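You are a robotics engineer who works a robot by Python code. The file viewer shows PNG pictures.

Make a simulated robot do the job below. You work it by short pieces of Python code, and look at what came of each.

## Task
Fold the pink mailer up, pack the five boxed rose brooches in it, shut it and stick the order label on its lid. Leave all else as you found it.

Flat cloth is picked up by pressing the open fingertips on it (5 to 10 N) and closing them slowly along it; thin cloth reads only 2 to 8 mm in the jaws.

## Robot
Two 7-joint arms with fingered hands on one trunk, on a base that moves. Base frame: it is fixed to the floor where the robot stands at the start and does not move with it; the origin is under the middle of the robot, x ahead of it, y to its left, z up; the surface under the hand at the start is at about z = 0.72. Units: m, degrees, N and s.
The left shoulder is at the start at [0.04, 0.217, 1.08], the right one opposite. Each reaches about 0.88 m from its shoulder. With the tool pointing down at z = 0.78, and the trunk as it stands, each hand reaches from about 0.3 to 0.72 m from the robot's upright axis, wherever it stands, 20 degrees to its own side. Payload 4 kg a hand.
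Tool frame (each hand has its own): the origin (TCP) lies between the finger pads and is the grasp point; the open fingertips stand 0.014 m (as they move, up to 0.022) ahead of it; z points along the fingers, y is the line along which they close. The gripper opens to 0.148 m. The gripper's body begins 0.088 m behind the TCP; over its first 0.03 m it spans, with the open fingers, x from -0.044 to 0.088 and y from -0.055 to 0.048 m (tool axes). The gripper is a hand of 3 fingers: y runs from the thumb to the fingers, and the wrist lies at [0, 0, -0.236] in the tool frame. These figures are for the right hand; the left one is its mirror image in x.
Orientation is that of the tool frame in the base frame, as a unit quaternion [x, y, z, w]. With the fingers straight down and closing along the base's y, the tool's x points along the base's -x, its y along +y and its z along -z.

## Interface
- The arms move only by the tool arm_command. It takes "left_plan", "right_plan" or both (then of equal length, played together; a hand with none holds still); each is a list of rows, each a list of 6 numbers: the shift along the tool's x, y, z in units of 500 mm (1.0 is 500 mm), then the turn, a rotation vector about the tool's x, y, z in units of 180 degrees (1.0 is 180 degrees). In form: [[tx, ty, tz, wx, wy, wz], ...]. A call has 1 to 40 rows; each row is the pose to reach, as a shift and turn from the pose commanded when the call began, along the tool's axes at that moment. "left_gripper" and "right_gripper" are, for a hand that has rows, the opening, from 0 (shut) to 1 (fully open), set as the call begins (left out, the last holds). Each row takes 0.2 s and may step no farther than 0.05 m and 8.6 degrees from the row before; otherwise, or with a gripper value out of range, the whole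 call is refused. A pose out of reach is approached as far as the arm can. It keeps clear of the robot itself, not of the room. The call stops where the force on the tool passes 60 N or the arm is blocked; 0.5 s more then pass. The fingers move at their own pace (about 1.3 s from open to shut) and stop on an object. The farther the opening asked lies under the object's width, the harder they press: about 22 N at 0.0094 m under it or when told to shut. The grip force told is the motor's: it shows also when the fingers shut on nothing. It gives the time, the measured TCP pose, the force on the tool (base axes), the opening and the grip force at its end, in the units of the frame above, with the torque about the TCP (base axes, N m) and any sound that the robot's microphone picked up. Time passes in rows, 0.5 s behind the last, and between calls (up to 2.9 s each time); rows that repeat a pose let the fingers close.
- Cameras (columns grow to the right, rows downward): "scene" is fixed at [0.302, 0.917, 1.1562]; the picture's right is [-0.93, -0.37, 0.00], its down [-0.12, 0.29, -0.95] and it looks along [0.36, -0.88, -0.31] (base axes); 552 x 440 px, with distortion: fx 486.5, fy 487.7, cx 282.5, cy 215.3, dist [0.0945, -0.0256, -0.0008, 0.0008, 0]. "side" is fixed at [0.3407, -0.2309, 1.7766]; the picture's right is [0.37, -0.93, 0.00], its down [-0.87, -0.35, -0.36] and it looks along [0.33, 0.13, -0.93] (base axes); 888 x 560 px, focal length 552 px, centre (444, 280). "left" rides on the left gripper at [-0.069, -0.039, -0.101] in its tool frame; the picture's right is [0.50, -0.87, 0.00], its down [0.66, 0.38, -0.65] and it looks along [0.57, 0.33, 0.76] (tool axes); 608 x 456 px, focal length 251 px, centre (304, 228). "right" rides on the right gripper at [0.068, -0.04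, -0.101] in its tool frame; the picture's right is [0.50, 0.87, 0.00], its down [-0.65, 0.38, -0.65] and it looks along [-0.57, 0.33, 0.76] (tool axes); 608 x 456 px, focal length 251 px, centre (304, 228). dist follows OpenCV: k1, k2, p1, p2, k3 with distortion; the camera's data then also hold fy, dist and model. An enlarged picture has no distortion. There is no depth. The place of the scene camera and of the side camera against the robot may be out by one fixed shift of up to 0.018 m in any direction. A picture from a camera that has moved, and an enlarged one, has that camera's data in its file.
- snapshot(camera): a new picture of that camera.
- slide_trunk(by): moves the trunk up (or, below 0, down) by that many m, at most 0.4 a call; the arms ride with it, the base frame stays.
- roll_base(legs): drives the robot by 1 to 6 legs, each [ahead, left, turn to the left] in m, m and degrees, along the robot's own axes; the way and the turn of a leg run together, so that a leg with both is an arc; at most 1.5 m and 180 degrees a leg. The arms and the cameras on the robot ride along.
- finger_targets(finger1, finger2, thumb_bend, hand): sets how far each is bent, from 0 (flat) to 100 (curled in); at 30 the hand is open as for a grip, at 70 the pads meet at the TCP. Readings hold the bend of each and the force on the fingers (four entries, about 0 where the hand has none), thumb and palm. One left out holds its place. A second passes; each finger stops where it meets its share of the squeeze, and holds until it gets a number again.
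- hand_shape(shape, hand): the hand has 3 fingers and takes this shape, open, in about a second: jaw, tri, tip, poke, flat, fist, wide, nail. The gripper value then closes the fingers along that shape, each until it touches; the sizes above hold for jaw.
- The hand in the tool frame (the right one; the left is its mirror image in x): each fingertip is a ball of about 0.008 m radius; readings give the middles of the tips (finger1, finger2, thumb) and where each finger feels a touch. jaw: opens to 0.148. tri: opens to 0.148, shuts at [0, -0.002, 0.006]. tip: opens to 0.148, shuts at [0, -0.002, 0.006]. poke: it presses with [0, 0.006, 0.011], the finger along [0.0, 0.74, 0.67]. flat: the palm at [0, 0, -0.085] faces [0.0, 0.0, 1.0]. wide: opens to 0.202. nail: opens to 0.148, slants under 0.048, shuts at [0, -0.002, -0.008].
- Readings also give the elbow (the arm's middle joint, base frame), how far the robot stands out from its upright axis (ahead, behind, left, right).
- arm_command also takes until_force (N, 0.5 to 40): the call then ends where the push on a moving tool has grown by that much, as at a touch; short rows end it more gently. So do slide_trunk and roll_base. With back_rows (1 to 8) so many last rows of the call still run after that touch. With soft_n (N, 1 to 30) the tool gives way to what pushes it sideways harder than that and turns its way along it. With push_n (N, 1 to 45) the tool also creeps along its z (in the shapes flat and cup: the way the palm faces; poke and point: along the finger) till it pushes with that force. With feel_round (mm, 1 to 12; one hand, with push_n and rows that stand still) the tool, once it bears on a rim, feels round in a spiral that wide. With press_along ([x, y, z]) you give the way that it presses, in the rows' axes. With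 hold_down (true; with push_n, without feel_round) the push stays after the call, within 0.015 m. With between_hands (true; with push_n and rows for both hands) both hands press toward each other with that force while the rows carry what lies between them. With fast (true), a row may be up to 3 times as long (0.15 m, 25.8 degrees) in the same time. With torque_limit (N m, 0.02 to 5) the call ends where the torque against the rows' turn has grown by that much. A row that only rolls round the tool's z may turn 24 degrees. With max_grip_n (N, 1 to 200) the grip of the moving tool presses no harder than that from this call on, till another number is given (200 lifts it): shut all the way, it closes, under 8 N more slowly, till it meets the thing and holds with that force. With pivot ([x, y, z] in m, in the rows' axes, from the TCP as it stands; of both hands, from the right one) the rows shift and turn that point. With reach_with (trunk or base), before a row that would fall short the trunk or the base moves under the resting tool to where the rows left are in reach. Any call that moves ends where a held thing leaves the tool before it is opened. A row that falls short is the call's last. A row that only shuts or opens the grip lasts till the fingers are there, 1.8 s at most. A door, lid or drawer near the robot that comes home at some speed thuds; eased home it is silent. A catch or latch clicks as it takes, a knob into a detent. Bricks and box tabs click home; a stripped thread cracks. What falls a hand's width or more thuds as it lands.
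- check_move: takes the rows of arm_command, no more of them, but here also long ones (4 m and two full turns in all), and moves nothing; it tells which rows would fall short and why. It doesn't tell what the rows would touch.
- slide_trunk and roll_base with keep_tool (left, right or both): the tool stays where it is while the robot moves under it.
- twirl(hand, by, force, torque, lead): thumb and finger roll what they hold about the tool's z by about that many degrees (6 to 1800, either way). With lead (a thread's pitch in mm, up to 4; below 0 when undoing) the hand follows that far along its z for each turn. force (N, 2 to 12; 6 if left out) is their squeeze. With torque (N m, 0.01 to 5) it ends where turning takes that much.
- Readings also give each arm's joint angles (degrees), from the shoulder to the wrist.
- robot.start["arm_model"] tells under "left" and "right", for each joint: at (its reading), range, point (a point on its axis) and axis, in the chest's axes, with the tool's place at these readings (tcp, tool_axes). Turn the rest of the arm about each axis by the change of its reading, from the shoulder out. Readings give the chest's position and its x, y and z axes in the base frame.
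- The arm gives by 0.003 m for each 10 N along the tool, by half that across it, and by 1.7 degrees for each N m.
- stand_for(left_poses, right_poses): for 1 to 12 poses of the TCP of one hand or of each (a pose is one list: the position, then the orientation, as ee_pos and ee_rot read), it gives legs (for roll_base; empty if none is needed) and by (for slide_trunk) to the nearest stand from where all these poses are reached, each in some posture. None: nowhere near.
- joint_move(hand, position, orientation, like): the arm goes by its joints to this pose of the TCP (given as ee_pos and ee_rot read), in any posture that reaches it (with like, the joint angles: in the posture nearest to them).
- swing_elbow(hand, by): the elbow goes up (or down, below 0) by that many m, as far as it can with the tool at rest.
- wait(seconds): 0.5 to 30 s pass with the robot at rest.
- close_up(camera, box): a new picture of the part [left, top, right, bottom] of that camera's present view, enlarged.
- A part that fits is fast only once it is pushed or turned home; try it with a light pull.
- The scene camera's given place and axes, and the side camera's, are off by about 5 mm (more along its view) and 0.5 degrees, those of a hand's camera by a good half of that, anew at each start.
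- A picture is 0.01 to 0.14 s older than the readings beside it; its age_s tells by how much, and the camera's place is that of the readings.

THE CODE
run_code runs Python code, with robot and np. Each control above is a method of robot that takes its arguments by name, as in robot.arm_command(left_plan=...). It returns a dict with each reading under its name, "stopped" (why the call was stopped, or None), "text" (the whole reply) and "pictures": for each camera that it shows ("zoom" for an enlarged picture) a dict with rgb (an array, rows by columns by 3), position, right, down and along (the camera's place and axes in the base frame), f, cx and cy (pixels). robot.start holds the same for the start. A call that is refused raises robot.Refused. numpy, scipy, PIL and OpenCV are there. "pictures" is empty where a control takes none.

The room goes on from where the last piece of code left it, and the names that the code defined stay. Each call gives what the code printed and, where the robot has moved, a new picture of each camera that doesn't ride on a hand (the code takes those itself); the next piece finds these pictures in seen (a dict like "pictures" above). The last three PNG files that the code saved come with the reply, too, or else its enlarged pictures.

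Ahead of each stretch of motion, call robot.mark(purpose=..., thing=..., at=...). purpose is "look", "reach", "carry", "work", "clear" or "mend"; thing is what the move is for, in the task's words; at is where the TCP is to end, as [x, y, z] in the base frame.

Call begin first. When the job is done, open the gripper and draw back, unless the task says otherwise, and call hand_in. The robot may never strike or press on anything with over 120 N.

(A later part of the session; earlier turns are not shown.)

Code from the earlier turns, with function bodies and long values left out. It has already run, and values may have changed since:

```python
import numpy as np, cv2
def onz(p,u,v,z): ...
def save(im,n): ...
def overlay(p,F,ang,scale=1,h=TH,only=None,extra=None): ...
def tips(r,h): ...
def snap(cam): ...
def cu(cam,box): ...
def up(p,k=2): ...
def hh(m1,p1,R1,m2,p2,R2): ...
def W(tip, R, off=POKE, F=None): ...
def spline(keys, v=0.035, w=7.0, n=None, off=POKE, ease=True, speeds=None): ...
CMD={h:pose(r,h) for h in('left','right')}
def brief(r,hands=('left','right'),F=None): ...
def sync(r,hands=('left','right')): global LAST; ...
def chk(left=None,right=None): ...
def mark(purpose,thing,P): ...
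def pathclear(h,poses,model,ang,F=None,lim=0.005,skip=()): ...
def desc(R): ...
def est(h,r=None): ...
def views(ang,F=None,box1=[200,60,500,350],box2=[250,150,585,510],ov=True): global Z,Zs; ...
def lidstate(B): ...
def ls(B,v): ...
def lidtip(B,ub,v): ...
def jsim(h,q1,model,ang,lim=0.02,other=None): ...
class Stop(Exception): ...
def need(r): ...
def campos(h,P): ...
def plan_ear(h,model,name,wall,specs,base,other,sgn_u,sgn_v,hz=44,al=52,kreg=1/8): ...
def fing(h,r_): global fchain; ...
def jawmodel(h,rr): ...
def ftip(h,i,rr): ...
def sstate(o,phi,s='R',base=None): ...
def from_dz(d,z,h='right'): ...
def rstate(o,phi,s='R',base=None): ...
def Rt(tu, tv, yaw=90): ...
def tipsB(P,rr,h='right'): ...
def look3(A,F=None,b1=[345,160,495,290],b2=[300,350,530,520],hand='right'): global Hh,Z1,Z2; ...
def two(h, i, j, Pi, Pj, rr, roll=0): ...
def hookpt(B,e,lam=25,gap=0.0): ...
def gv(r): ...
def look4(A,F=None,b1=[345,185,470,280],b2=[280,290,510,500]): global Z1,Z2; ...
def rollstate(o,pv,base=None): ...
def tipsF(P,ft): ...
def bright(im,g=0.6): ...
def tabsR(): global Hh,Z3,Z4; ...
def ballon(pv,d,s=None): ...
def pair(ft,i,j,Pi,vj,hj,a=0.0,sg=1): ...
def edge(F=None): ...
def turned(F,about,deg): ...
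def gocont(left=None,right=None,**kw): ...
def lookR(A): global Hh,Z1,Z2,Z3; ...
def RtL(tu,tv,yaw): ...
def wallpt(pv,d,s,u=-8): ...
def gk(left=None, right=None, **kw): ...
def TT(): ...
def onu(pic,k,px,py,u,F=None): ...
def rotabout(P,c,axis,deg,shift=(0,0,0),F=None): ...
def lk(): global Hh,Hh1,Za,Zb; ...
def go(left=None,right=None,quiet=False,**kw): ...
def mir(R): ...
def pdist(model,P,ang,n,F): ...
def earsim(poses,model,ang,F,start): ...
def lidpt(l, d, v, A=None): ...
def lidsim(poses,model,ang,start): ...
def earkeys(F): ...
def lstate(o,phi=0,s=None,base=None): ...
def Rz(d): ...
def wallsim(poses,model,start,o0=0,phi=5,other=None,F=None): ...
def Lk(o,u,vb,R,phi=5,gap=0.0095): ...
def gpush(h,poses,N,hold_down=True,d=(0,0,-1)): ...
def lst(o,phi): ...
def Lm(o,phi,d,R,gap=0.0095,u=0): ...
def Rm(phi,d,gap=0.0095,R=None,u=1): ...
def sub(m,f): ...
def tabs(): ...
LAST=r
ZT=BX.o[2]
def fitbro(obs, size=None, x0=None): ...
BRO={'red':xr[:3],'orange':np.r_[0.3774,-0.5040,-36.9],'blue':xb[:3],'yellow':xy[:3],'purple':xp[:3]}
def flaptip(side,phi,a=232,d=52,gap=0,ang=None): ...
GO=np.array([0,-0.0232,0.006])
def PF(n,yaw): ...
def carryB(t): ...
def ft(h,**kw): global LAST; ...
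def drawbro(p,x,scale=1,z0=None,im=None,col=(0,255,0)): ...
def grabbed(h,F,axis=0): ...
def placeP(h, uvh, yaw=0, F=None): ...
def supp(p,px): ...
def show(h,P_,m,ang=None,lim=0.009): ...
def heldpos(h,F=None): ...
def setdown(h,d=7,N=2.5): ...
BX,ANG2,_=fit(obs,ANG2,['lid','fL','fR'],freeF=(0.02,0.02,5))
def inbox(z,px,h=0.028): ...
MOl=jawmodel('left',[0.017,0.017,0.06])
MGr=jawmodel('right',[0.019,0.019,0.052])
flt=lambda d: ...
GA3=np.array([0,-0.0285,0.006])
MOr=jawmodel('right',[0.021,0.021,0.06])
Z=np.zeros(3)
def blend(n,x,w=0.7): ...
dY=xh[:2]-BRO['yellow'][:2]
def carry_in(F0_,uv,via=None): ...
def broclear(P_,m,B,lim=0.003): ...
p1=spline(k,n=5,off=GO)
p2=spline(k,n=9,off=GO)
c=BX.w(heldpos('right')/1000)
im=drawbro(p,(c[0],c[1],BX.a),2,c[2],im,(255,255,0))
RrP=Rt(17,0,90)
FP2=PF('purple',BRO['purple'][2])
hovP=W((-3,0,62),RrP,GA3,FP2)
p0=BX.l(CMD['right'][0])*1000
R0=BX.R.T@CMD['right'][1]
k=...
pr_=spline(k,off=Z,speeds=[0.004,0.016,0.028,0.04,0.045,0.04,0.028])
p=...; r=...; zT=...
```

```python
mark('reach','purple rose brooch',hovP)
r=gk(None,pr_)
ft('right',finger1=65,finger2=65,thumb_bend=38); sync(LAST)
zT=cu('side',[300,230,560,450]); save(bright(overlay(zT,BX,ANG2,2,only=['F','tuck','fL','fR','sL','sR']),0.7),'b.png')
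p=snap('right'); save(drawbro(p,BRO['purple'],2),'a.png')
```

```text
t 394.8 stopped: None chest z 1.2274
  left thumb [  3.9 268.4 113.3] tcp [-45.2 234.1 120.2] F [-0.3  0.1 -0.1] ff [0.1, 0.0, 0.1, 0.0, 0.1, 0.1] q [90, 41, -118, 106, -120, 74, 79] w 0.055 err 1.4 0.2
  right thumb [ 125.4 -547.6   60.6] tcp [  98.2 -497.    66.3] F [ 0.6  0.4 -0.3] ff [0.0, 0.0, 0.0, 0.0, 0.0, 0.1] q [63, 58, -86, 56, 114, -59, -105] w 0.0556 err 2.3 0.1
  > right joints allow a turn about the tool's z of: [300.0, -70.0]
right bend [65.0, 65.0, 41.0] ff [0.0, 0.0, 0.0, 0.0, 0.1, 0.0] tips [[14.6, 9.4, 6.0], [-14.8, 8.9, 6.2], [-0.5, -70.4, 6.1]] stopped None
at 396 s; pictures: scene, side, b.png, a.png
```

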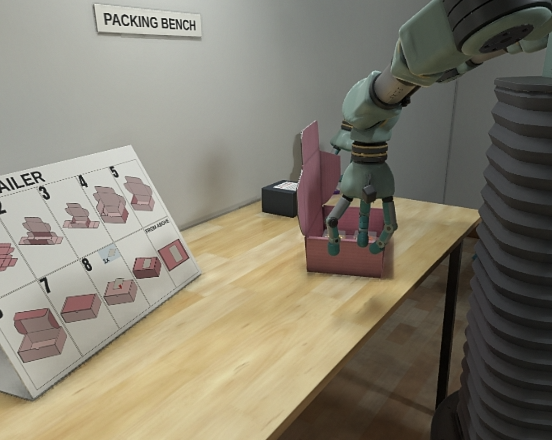

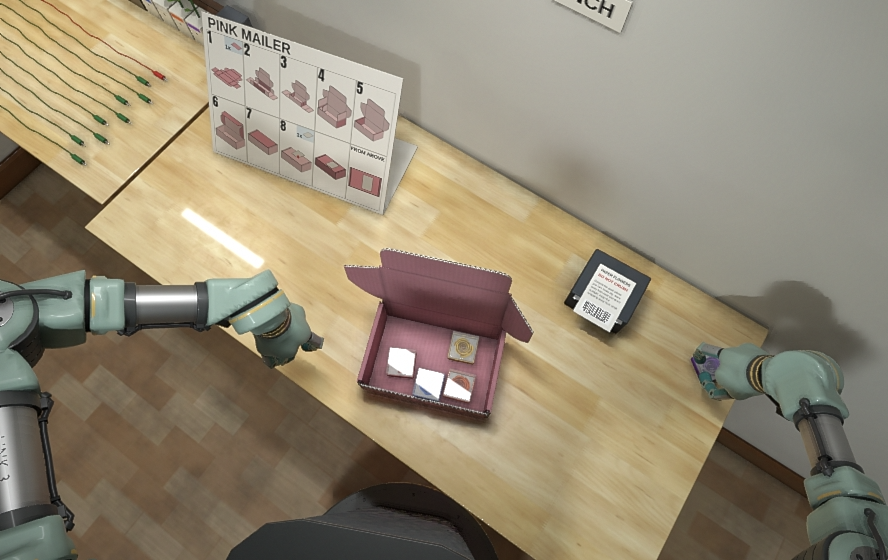

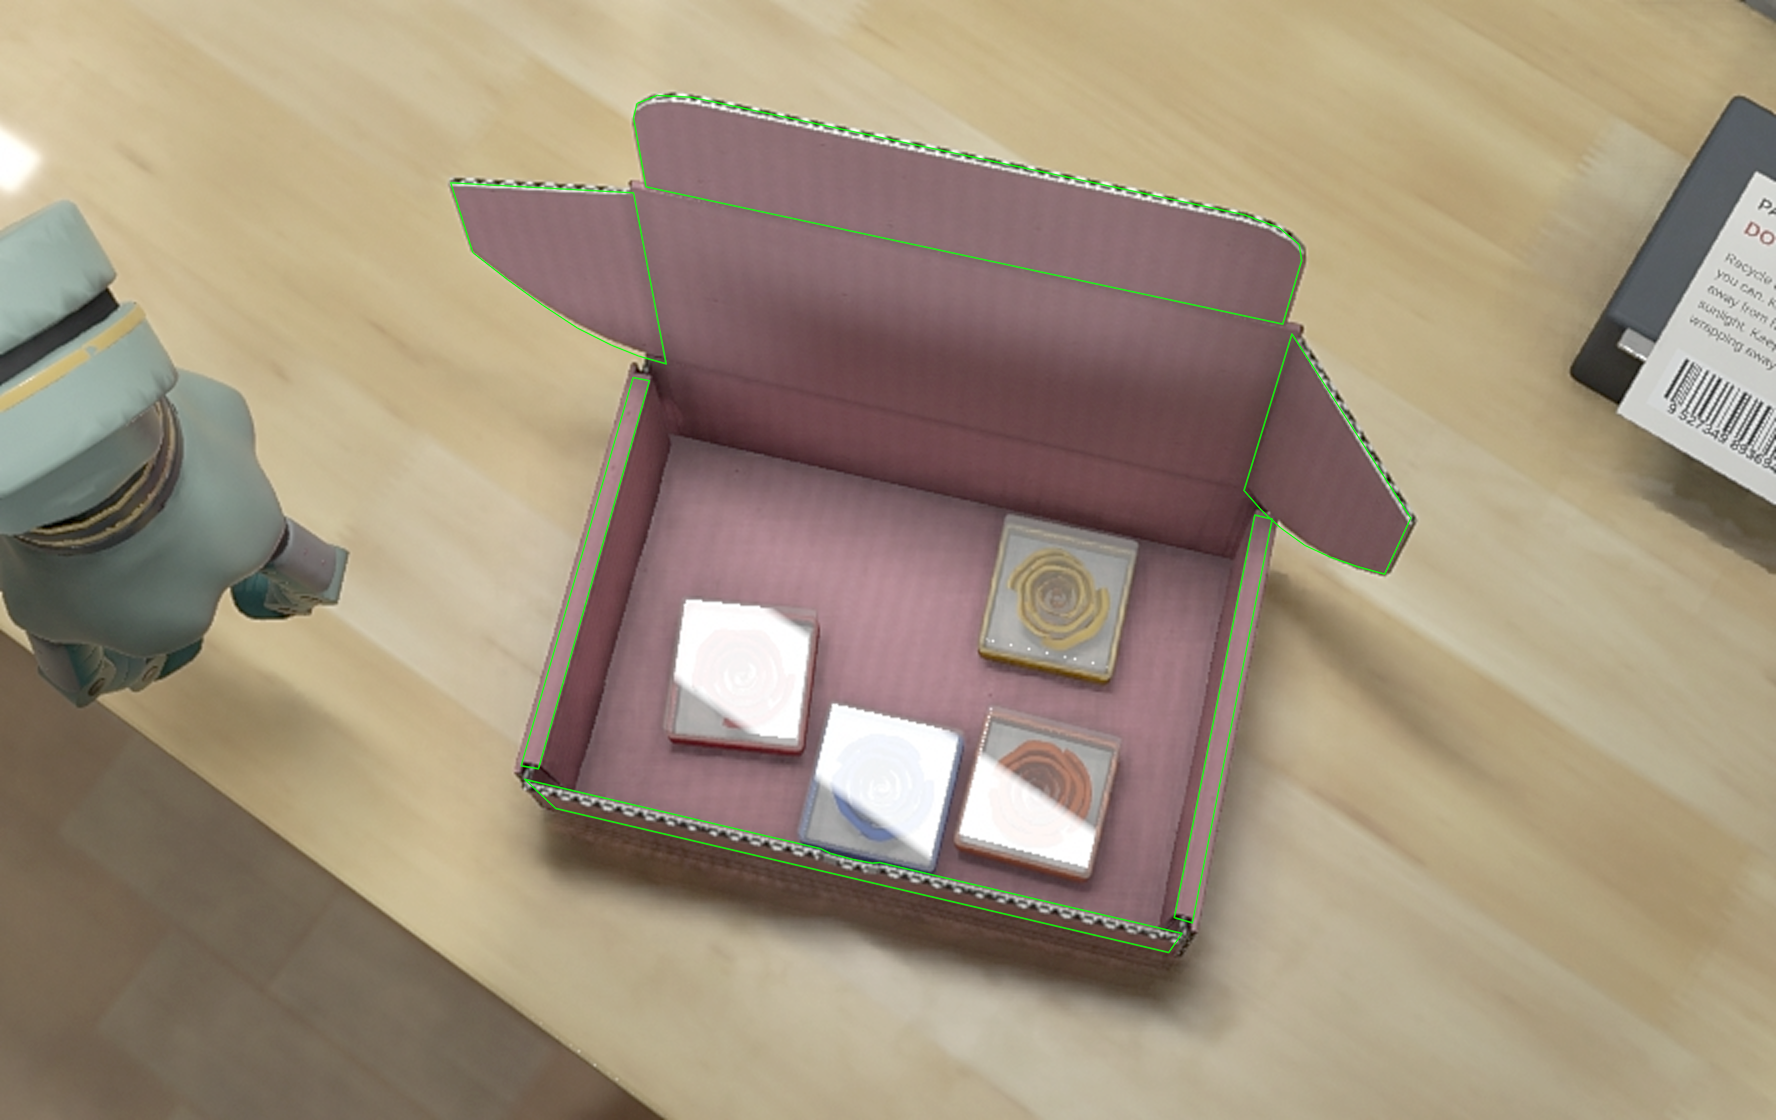

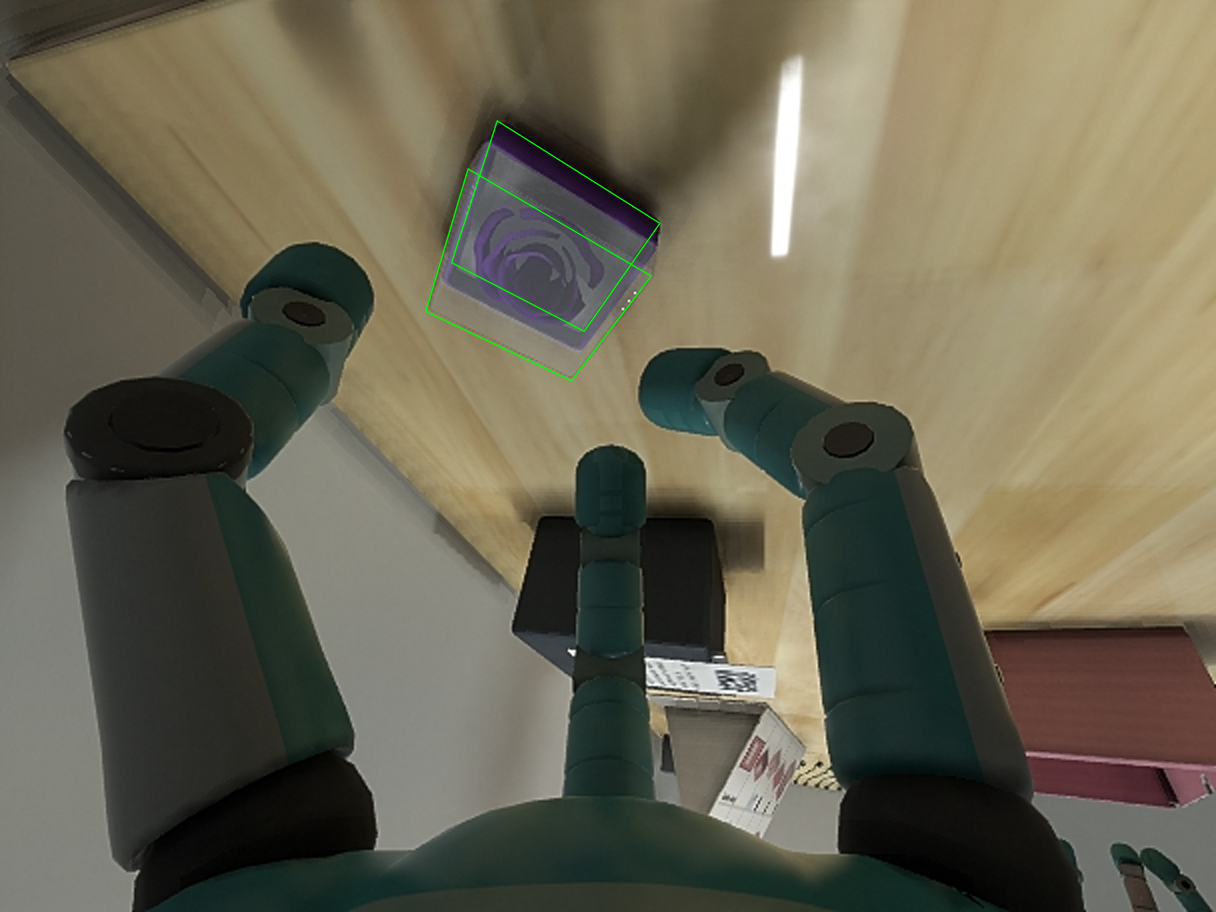

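```python
grP=W((-3,0,14),RrP,GA3,FP2)
pr_=spline([CMD['right'],W((-3,0,36),RrP,GA3,FP2),grP],n=7,off=GA3); print(chk(None,pr_))
mark('reach','purple rose brooch',grP)
r=gk(None,pr_); T=FP2.l(tips(LAST,'right'))*1000; print(T.round(1).tolist())
if T[:,2].max()<20.5 and T[0,0]>-19.5:
    ft('right',thumb_bend=56); grabbed('right',FP2,1); sync(LAST)
p=snap('right'); save(up(p,2),'a.png')
print('yellow',inbox(zT,[(1004,513),(1140,540),(1112,668),(977,640)]),'blue',inbox(zT,[(831,702),(965,730),(933,862),(798,834)]),'orange',inbox(zT,[(988,707),(1123,738),(1090,868),(955,837)]),'red',inbox(zT,[(683,598),(818,608),(800,738),(664,728)]))
```

```text
every row is in reach
right fingertips at the last pose, as now bent (base frame): [[0.715, -0.617, 0.729], [0.738, -0.6, 0.738], [0.773, -0.672, 0.734]]
t 397.6 stopped: None chest z 1.2274
  left thumb [  3.9 268.3 113.3] tcp [-45.3 234.  120.2] F [ 0.3 -0.7 -0.2] ff [0.0, 0.0, 0.1, 0.0, 0.1, 0.1] q [90, 41, -118, 106, -120, 74, 79] w 0.055 err 0.0 0.0
  right thumb [ 133.7 -560.5   15.5] tcp [  99.1 -499.1   21.4] F [ 0.7 -0.  -0.1] ff [0.0, 0.1, 0.0, 0.0, 0.0, 0.0] q [57, 52, -83, 46, 116, -57, -113] w 0.0651 err 2.0 0.2
  > right joints allow a turn about the tool's z of: [300.0, -60.0]
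[[-17.7, 37.3, 11.4], [10.4, 36.7, 19.9], [-3.3, -42.6, 15.5]]
right bend [64.0, 64.0, 50.0] ff [6.5, 6.5, 0.0, 0.0, 12.9, 0.1] tips [[15.2, 12.0, 5.9], [-15.7, 12.5, 6.2], [-0.4, -51.5, 7.8]] stopped None
held shift [0.  8.2 0. ] tips [[-18.0, 39.8, 11.2], [11.6, 40.3, 20.0], [-2.4, -23.7, 13.8]]
yellow [ 42.8 -49.   28. ] blue [-42.1  -1.3  28. ] orange [-31.1 -57.9  28. ] red [-12.7  59.5  28. ]
at 399 s; pictures: scene, side, a.png
```

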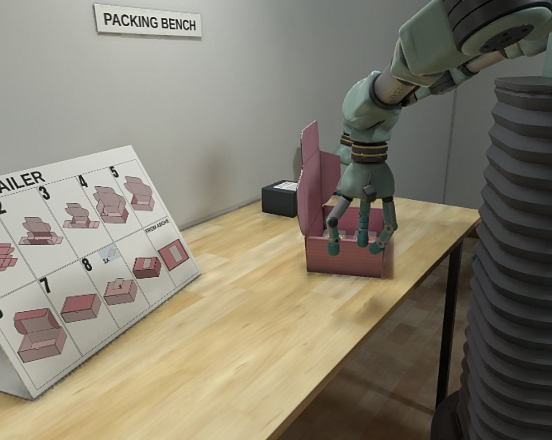

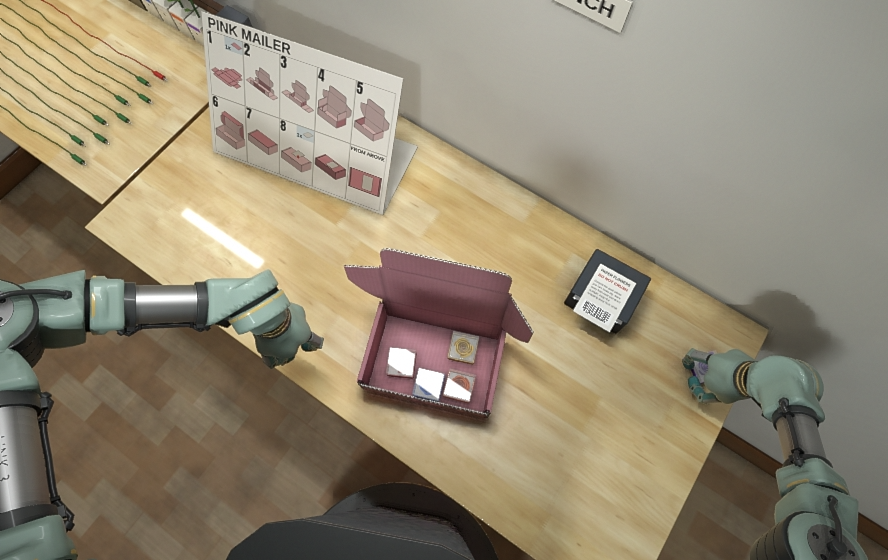

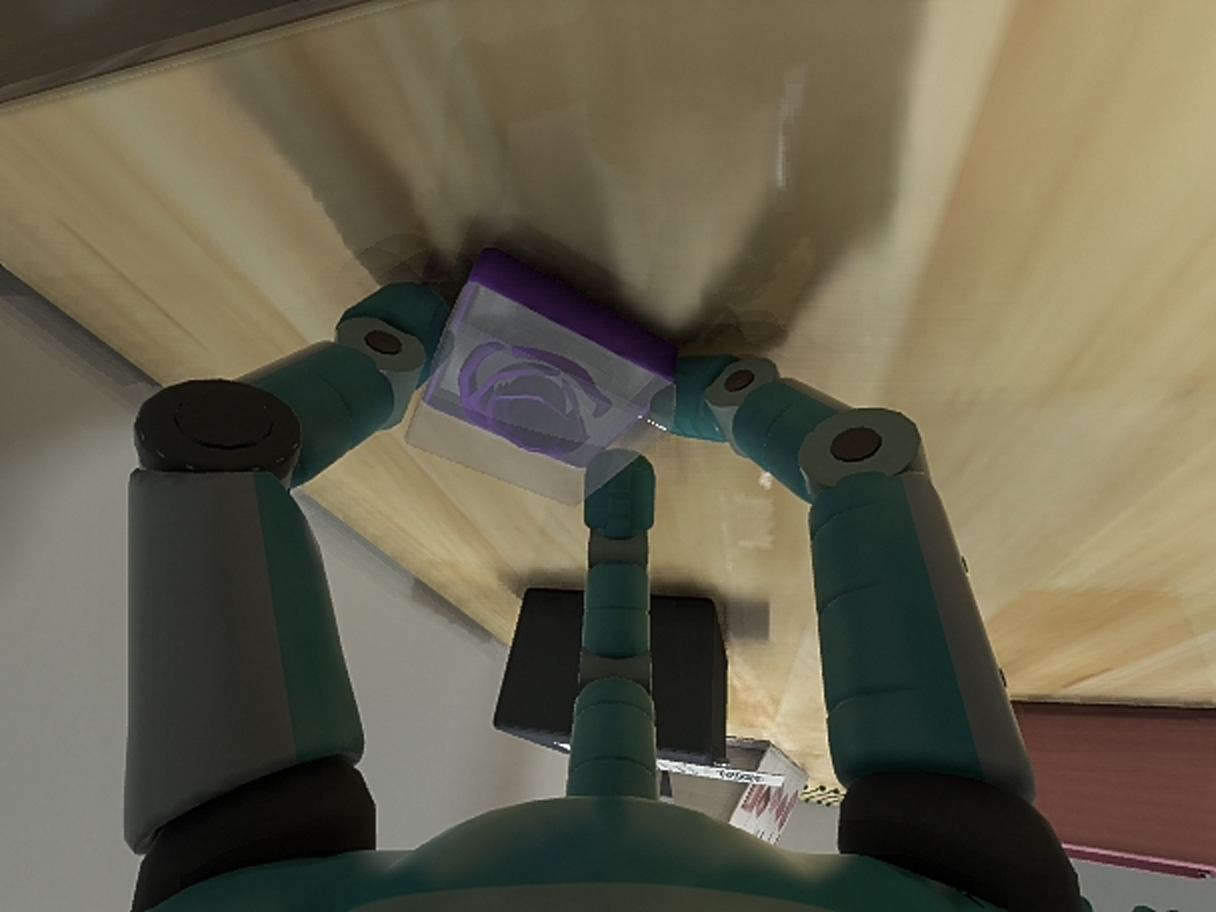

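```python
c=heldpos('right',FP2)
k=[CMD['right'],placeP('right',(c[0],c[1],28),0,FP2),placeP('right',(50,-440,70),18),placeP('right',(0,-260,102),6),placeP('right',(3,-110,104)),placeP('right',(18,10,100)),placeP('right',(28,40,80)),placeP('right',(36,44,42))]
pr_=spline(k,off=GO,speeds=[0.012,0.035,0.045,0.042,0.036,0.024,0.016]); print(len(pr_),chk(None,pr_)); print(flt(pathclear('right',pr_,MGr,ANG2,lim=0.012)))
print(min(hh(MOl,*CMD['left'],MGr,*b) for b in pr_))
mark('carry','purple rose brooch',placeP('right',(42,40,3)))
r=gk(None,pr_); print(heldpos('right')); sync(LAST)
p=snap('right'); im=up(p,2)
c=BX.w(heldpos('right')/1000); im=drawbro(p,(c[0],c[1],BX.a),2,c[2],im,(255,255,0)); save(im,'a.png')
INB={'orange':(-31,-58,0),'blue':(-42,-1.3,0),'red':(-12.7,59.5,7.5),'yellow':(42.8,-49,0)}
for uvh in [(43,44,21),(43,48,21),(43,40,3)]:
    P_=placeP('right',uvh); print(uvh,broclear(P_,MGr,INB,0.008),show('right',P_,MGr,lim=0.006))
```

```text
23 every row is in reach
right fingertips at the last pose, as now bent (base frame): [[0.563, -0.06, 0.769], [0.591, -0.056, 0.778], [0.587, -0.12, 0.772]]
{'lid:f2prox': (11.9, 22)}
(53, 'wrist', 'wrist')
t 404.6 stopped: None chest z 1.225
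  left thumb [  3.5 267.9 111.6] tcp [-45.7 233.6 118.5] F [-0.  -0.1  0.3] ff [0.0, 0.1, 0.0, 0.0, 0.1, 0.0] q [90, 41, -118, 107, -120, 74, 79] w 0.055 err 1.8 0.2
  right thumb [33.  15.3 54.4] tcp [30.3 66.8 61.6] F [ 0.3  0.2 -1.2] ff [6.3, 6.5, 0.0, 0.1, 12.7, 0.1] q [68, 4, -99, 80, 78, -90, 25] w 0.0495 err 3.7 0.4
  > right joints allow a turn about the tool's z of: [170.0, -200.0]
  + right_touch [[0.0137, 0.0065, 0.0065], [-0.0154, 0.006, 0.0052], [-0.0005, -0.0458, 0.008]]
[35.4 47.1 40.4]
(43, 44, 21) {'red:f1dist': 3.4, 'red:f1tip': 4.2} {'lid:f2prox': 3.2}
(43, 48, 21) {'red:f1dist': 3.8, 'red:f1tip': 4.7} {'lid:f2prox': 3.2}
(43, 40, 3) {'red:f1dist': -7.1, 'red:f1tip': 2.6, 'red:f1mid': -7.3} {'B:f2prox': 1.8, 'B:f2mid': 5.0, 'lid:f2prox': 2.0}
at 405 s; pictures: scene, side, a.png
```

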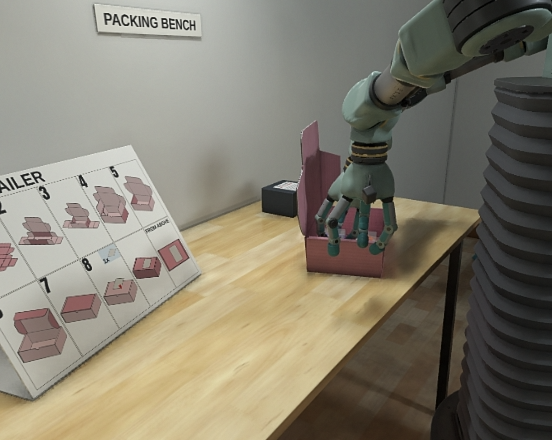

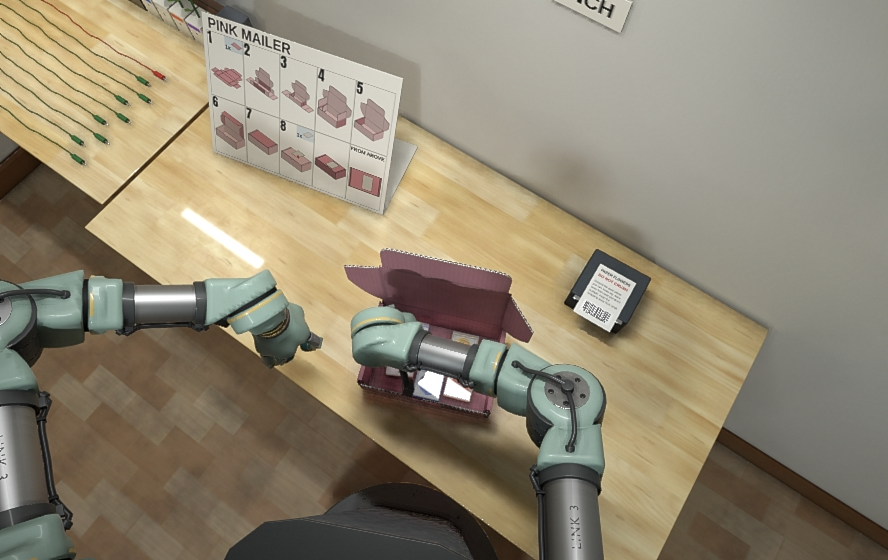

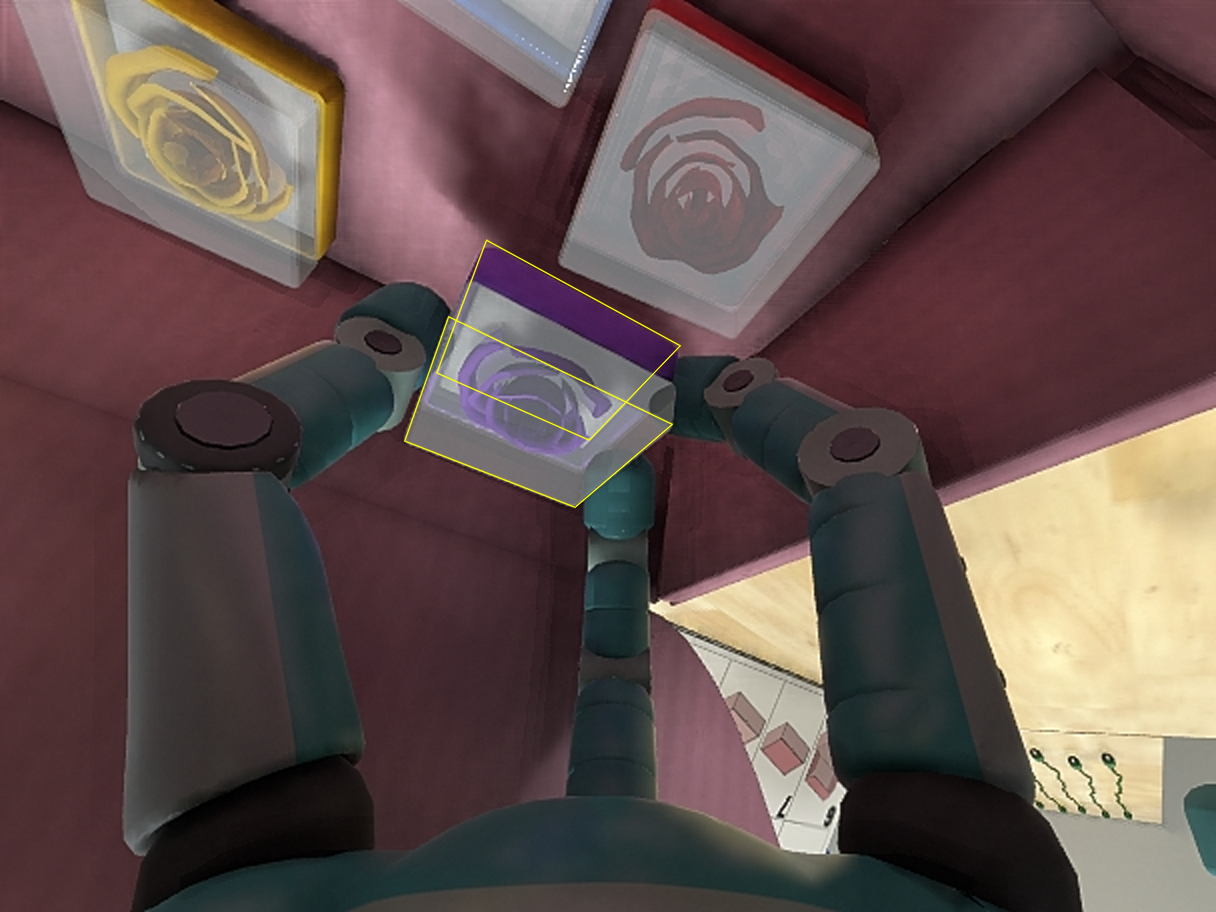

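```python
k=[CMD['right'],placeP('right',(43.5,47,32)),placeP('right',(44,47,24)),placeP('right',(38,47,22)),placeP('right',(16,47,22))]
p1=spline(k,n=9,off=GO)
mark('carry','purple rose brooch',placeP('right',(42,44,3)))
r=go(right=p1,until_force=4,quiet=True); print(r['right_force'],heldpos('right'),r['right_finger forces'])
p=snap('right'); im=up(p,2)
c=BX.w(heldpos('right')/1000); im=drawbro(p,(c[0],c[1],BX.a),2,c[2],im,(255,255,0)); save(im,'a.png')
zT=cu('side',[300,230,560,450]); save(bright(overlay(zT,BX,ANG2,2,only=['F','tuck','fL','fR','sL','sR']),0.7),'b.png')
```

```text
[0.3, 0.5, 1.9] [17.3 44.5 21.4] [8.1, 6.3, 0.0, 0.0, 12.9, 0.0]
at 407 s; pictures: scene, side, a.png, b.png
```

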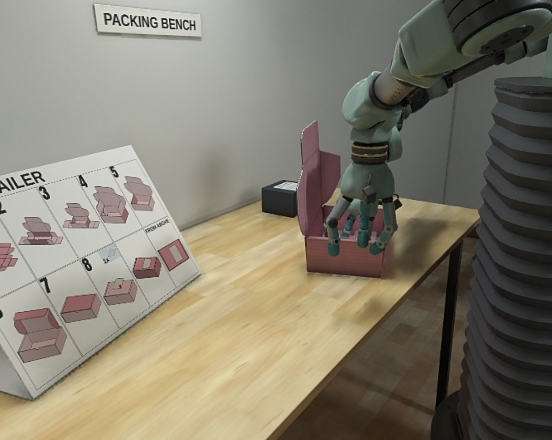

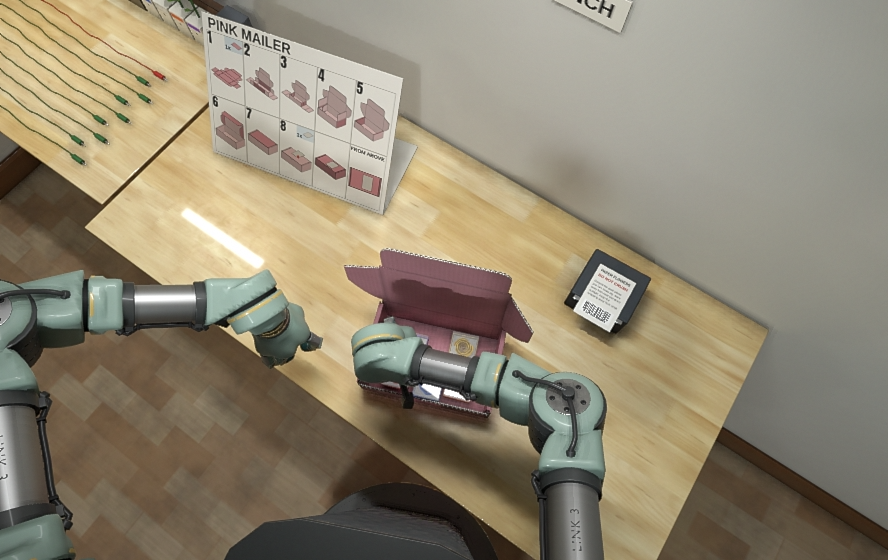

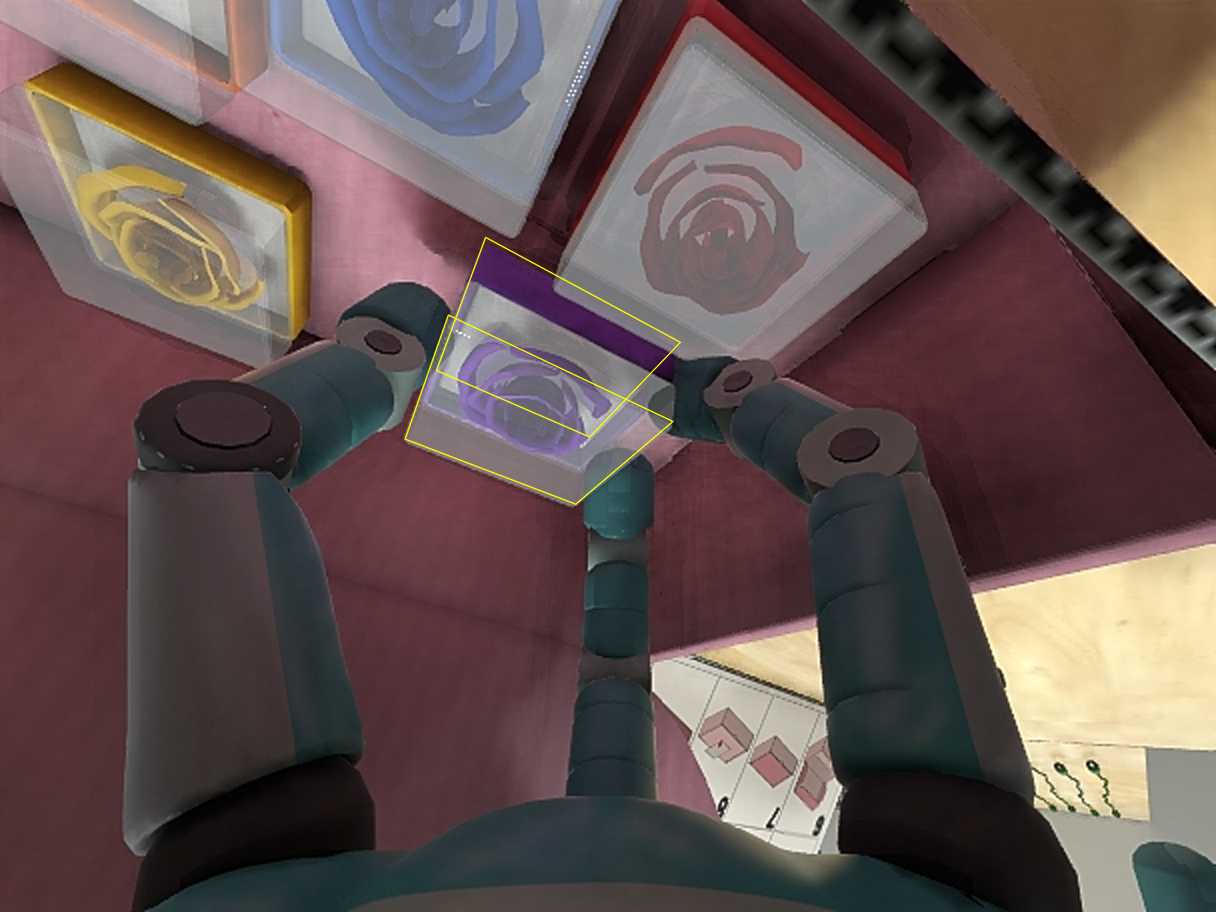

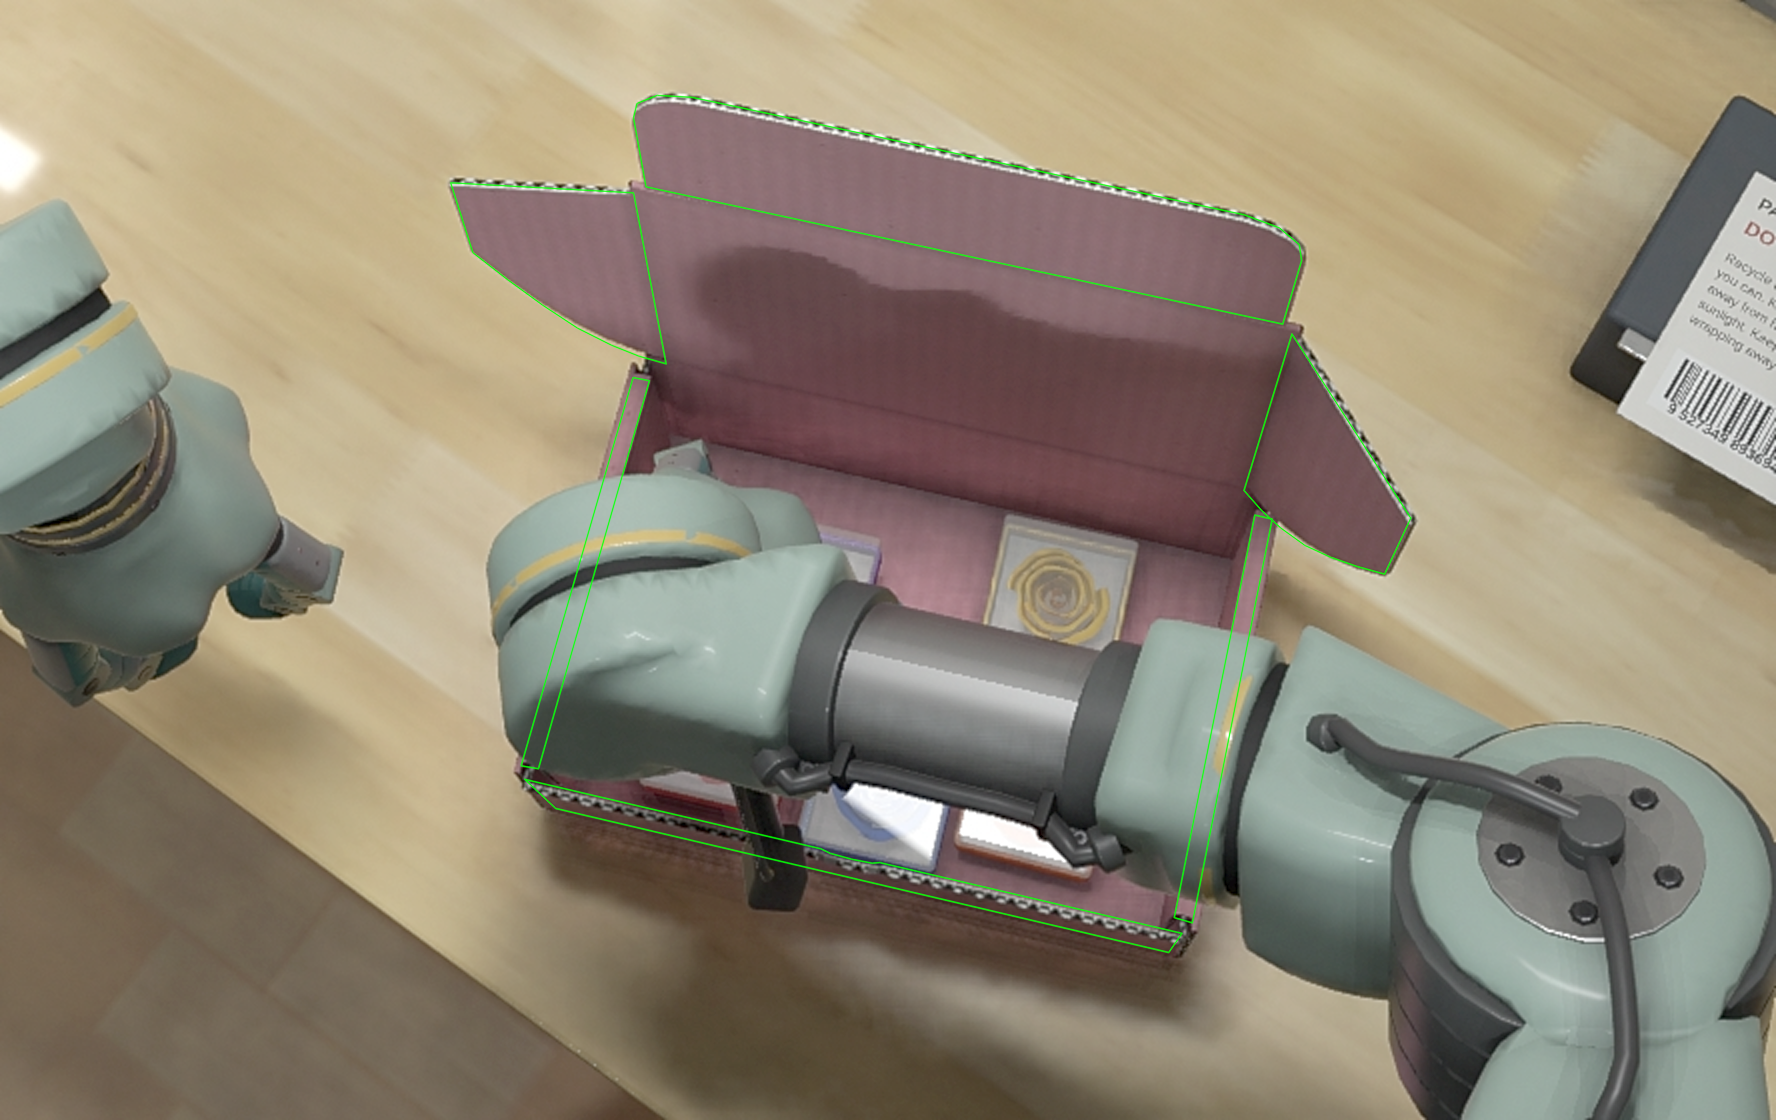

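```python
p=cu('side',[300,230,560,450]); save(p['rgb'],'a.png')
```

```text
at 407 s; pictures: a.png
```

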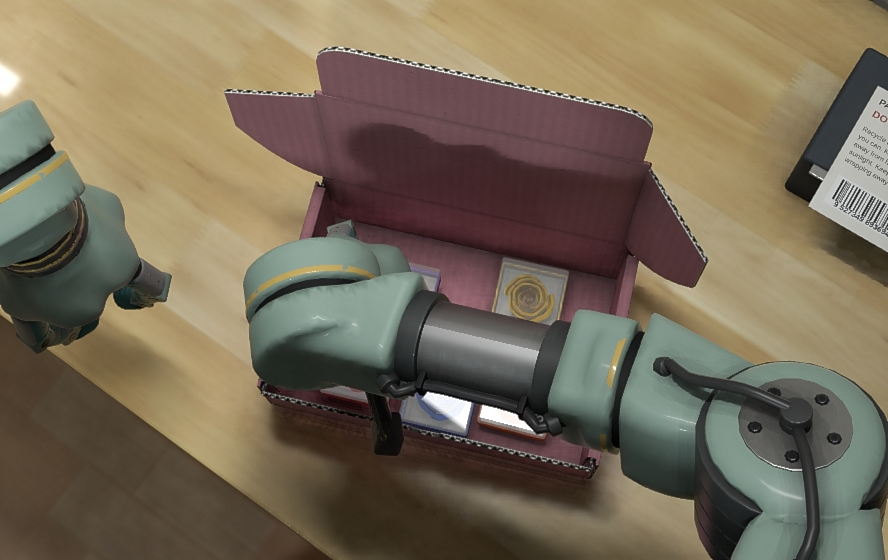

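```python
sync(LAST); brief(LAST); TT(); print(heldpos('right'),GO)
p=snap('right'); save(bright(p['rgb']) if 0 else p['rgb'],'a.png')
p=snap('left'); save(p['rgb'],'b.png')
p=snap('scene'); save(up(p['rgb'],2) if 1 else p['rgb'],'c.png')
```

```text
t 407.1 stopped: None chest z 1.225
  left thumb [  3.5 267.9 111.6] tcp [-45.7 233.6 118.5] F [-0.2  0.1 -0.2] ff [0.1, 0.1, 0.0, 0.0, 0.1, 0.0] q [90, 41, -118, 107, -120, 74, 79] w 0.055 err 0.0 0.0
  right thumb [14.8 12.6 35.1] tcp [12.1 64.1 42.8] F [0.4 0.4 1.9] ff [8.1, 6.3, 0.0, 0.0, 12.9, 0.0] q [65, 4, -100, 82, 75, -90, 28] w 0.049 err 0.0 0.0
  > right joints allow a turn about the tool's z of: [170.0, -200.0]
  + right_touch [[0.0159, 0.008, 0.0063], [-0.0152, 0.006, 0.0059], [0.0002, -0.0458, 0.0077]]
left [[-61.5, 241.3, 112.9], [-41.5, 219.6, 113.8], [3.5, 267.9, 111.6]] [65.0, 67.0, 43.0]
right [[0.2, 75.6, 32.9], [28.9, 76.6, 41.7], [14.8, 12.6, 35.1]] [64.0, 64.0, 50.0]
[17.3 44.5 21.4] [ 0.     -0.0232  0.006 ]
Traceback (most recent call last):
  File "code265", line 4, in <module>
    p=snap('scene'); save(up(p['rgb'],2) if 1 else p['rgb'],'c.png')
                          ~~^^^^^^^^^^^^
  File "code12", line 9, in up
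    def up(p,k=2): return cv2.resize(p['rgb'],None,fx=k,fy=k,interpolation=cv2.INTER_CUBIC)
                                     ~^^^^^^^
IndexError: only integers, slices (`:`), ellipsis (`...`), numpy.newaxis (`None`) and integer or boolean arrays are valid indices
at 407 s; pictures: a.png, b.png
```

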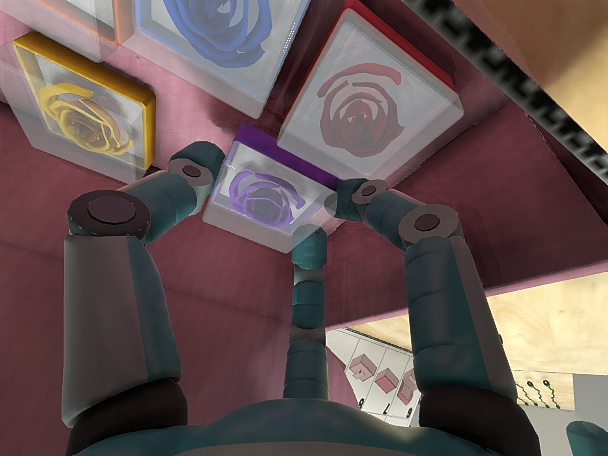

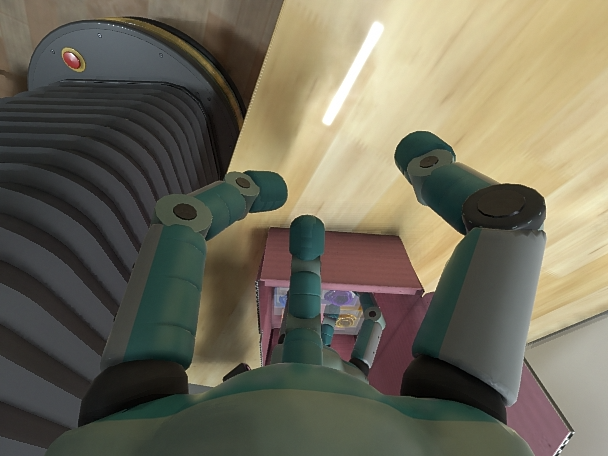

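```python
P0=CMD['right']
keys=[P0,placeP('right',(24,44.5,24.5)),placeP('right',(40,44,22)),placeP('right',(42,44,12))]
path=spline(keys,v=0.012,off=GO)
mark('carry','purple boxed brooch',placeP('right',(42,44,2)))
r=go(right=path,until_force=5,quiet=True); print(r['stopped'],r['right_force'],heldpos('right')); TT()
if not r['stopped']:
    r=setdown('right',d=13,N=2.5); TT()
p=snap('right'); save(p['rgb'],'a.png')
```

```text
None [-0.1, 0.1, -0.7] [41.2 44.1 12.4]
left [[-61.5, 241.3, 112.9], [-41.5, 219.6, 113.8], [3.5, 267.9, 111.6]] [65.0, 67.0, 43.0]
right [[24.1, 75.3, 23.6], [52.8, 76.3, 32.3], [38.7, 12.3, 26.3]] [64.0, 64.0, 50.0]
  >> stopped in row 4 (right hand): the force on the tool changed by as much as was asked; the commanded pose now lies on the row's line, as far along as the tool got
set down: stopped in row 4 (right hand): the force on the tool changed by as much as was asked; the commanded pose now lies on the row's line, as far along as the tool got F [-0.8, -0.6, 0.6] at [41.3 44.8  1.7]
left [[-61.3, 241.3, 112.6], [-41.3, 219.5, 113.5], [3.6, 267.9, 111.3]] [65.0, 67.0, 43.0]
right [[24.2, 76.0, 12.9], [52.9, 77.0, 21.6], [38.8, 13.0, 15.6]] [64.0, 64.0, 50.0]
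at 411 s; pictures: scene, side, a.png
```

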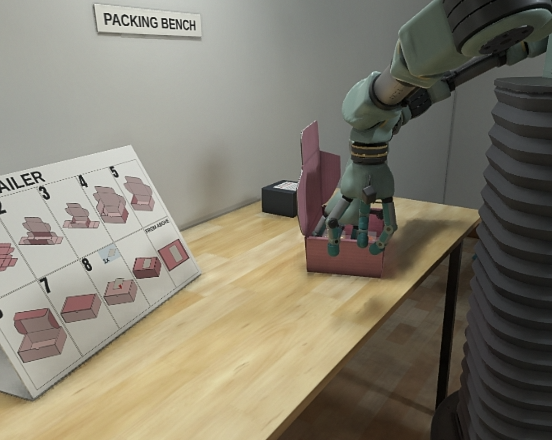

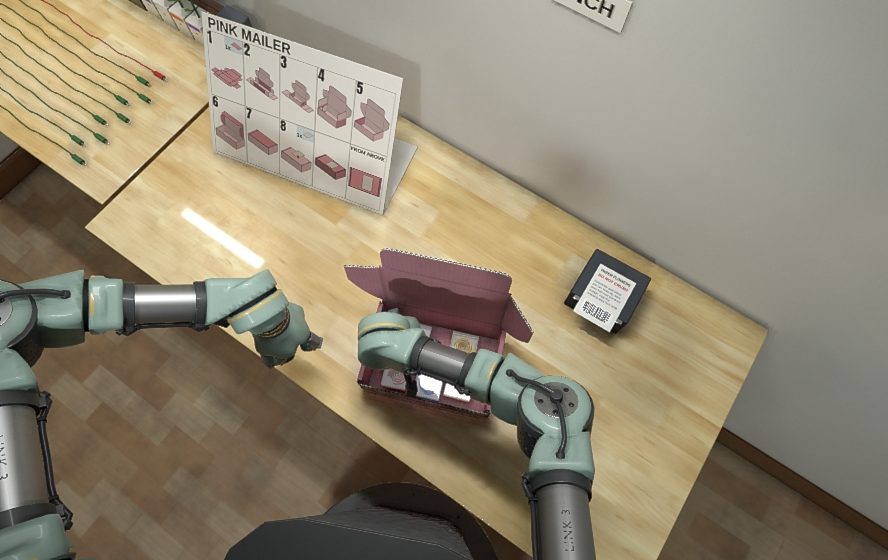

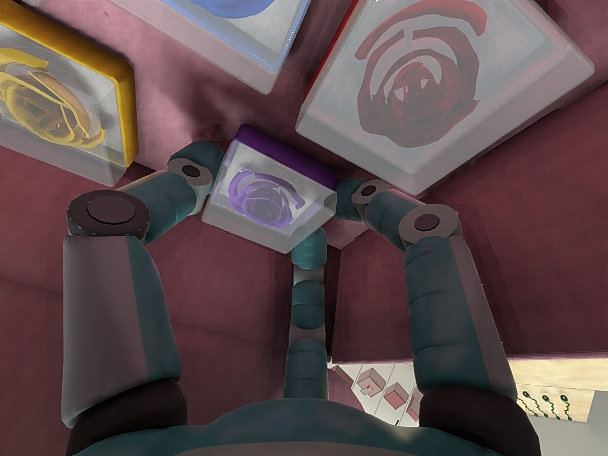

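```python
mark('clear','purple boxed brooch',CMD['right'])
r=ft('right',finger1=62,finger2=62,thumb_bend=43); TT(); print(r['right_force'])
p=snap('right'); save(p['rgb'],'a.png')
```

```text
right bend [64.0, 62.0, 44.0] ff [0.5, 0.1, 0.0, 0.0, 0.1, 0.0] tips [[15.6, 10.6, 5.8], [-17.5, 12.8, 6.4], [0.1, -62.7, 6.1]] stopped None
left [[-61.5, 241.4, 112.9], [-41.5, 219.7, 113.8], [3.5, 268.0, 111.6]] [65.0, 67.0, 43.0]
right [[23.0, 75.1, 13.3], [54.8, 77.3, 22.5], [38.0, 1.8, 17.6]] [64.0, 62.0, 44.0]
[-1.1, -0.4, 1.0]
at 412 s; pictures: scene, side, a.png
```

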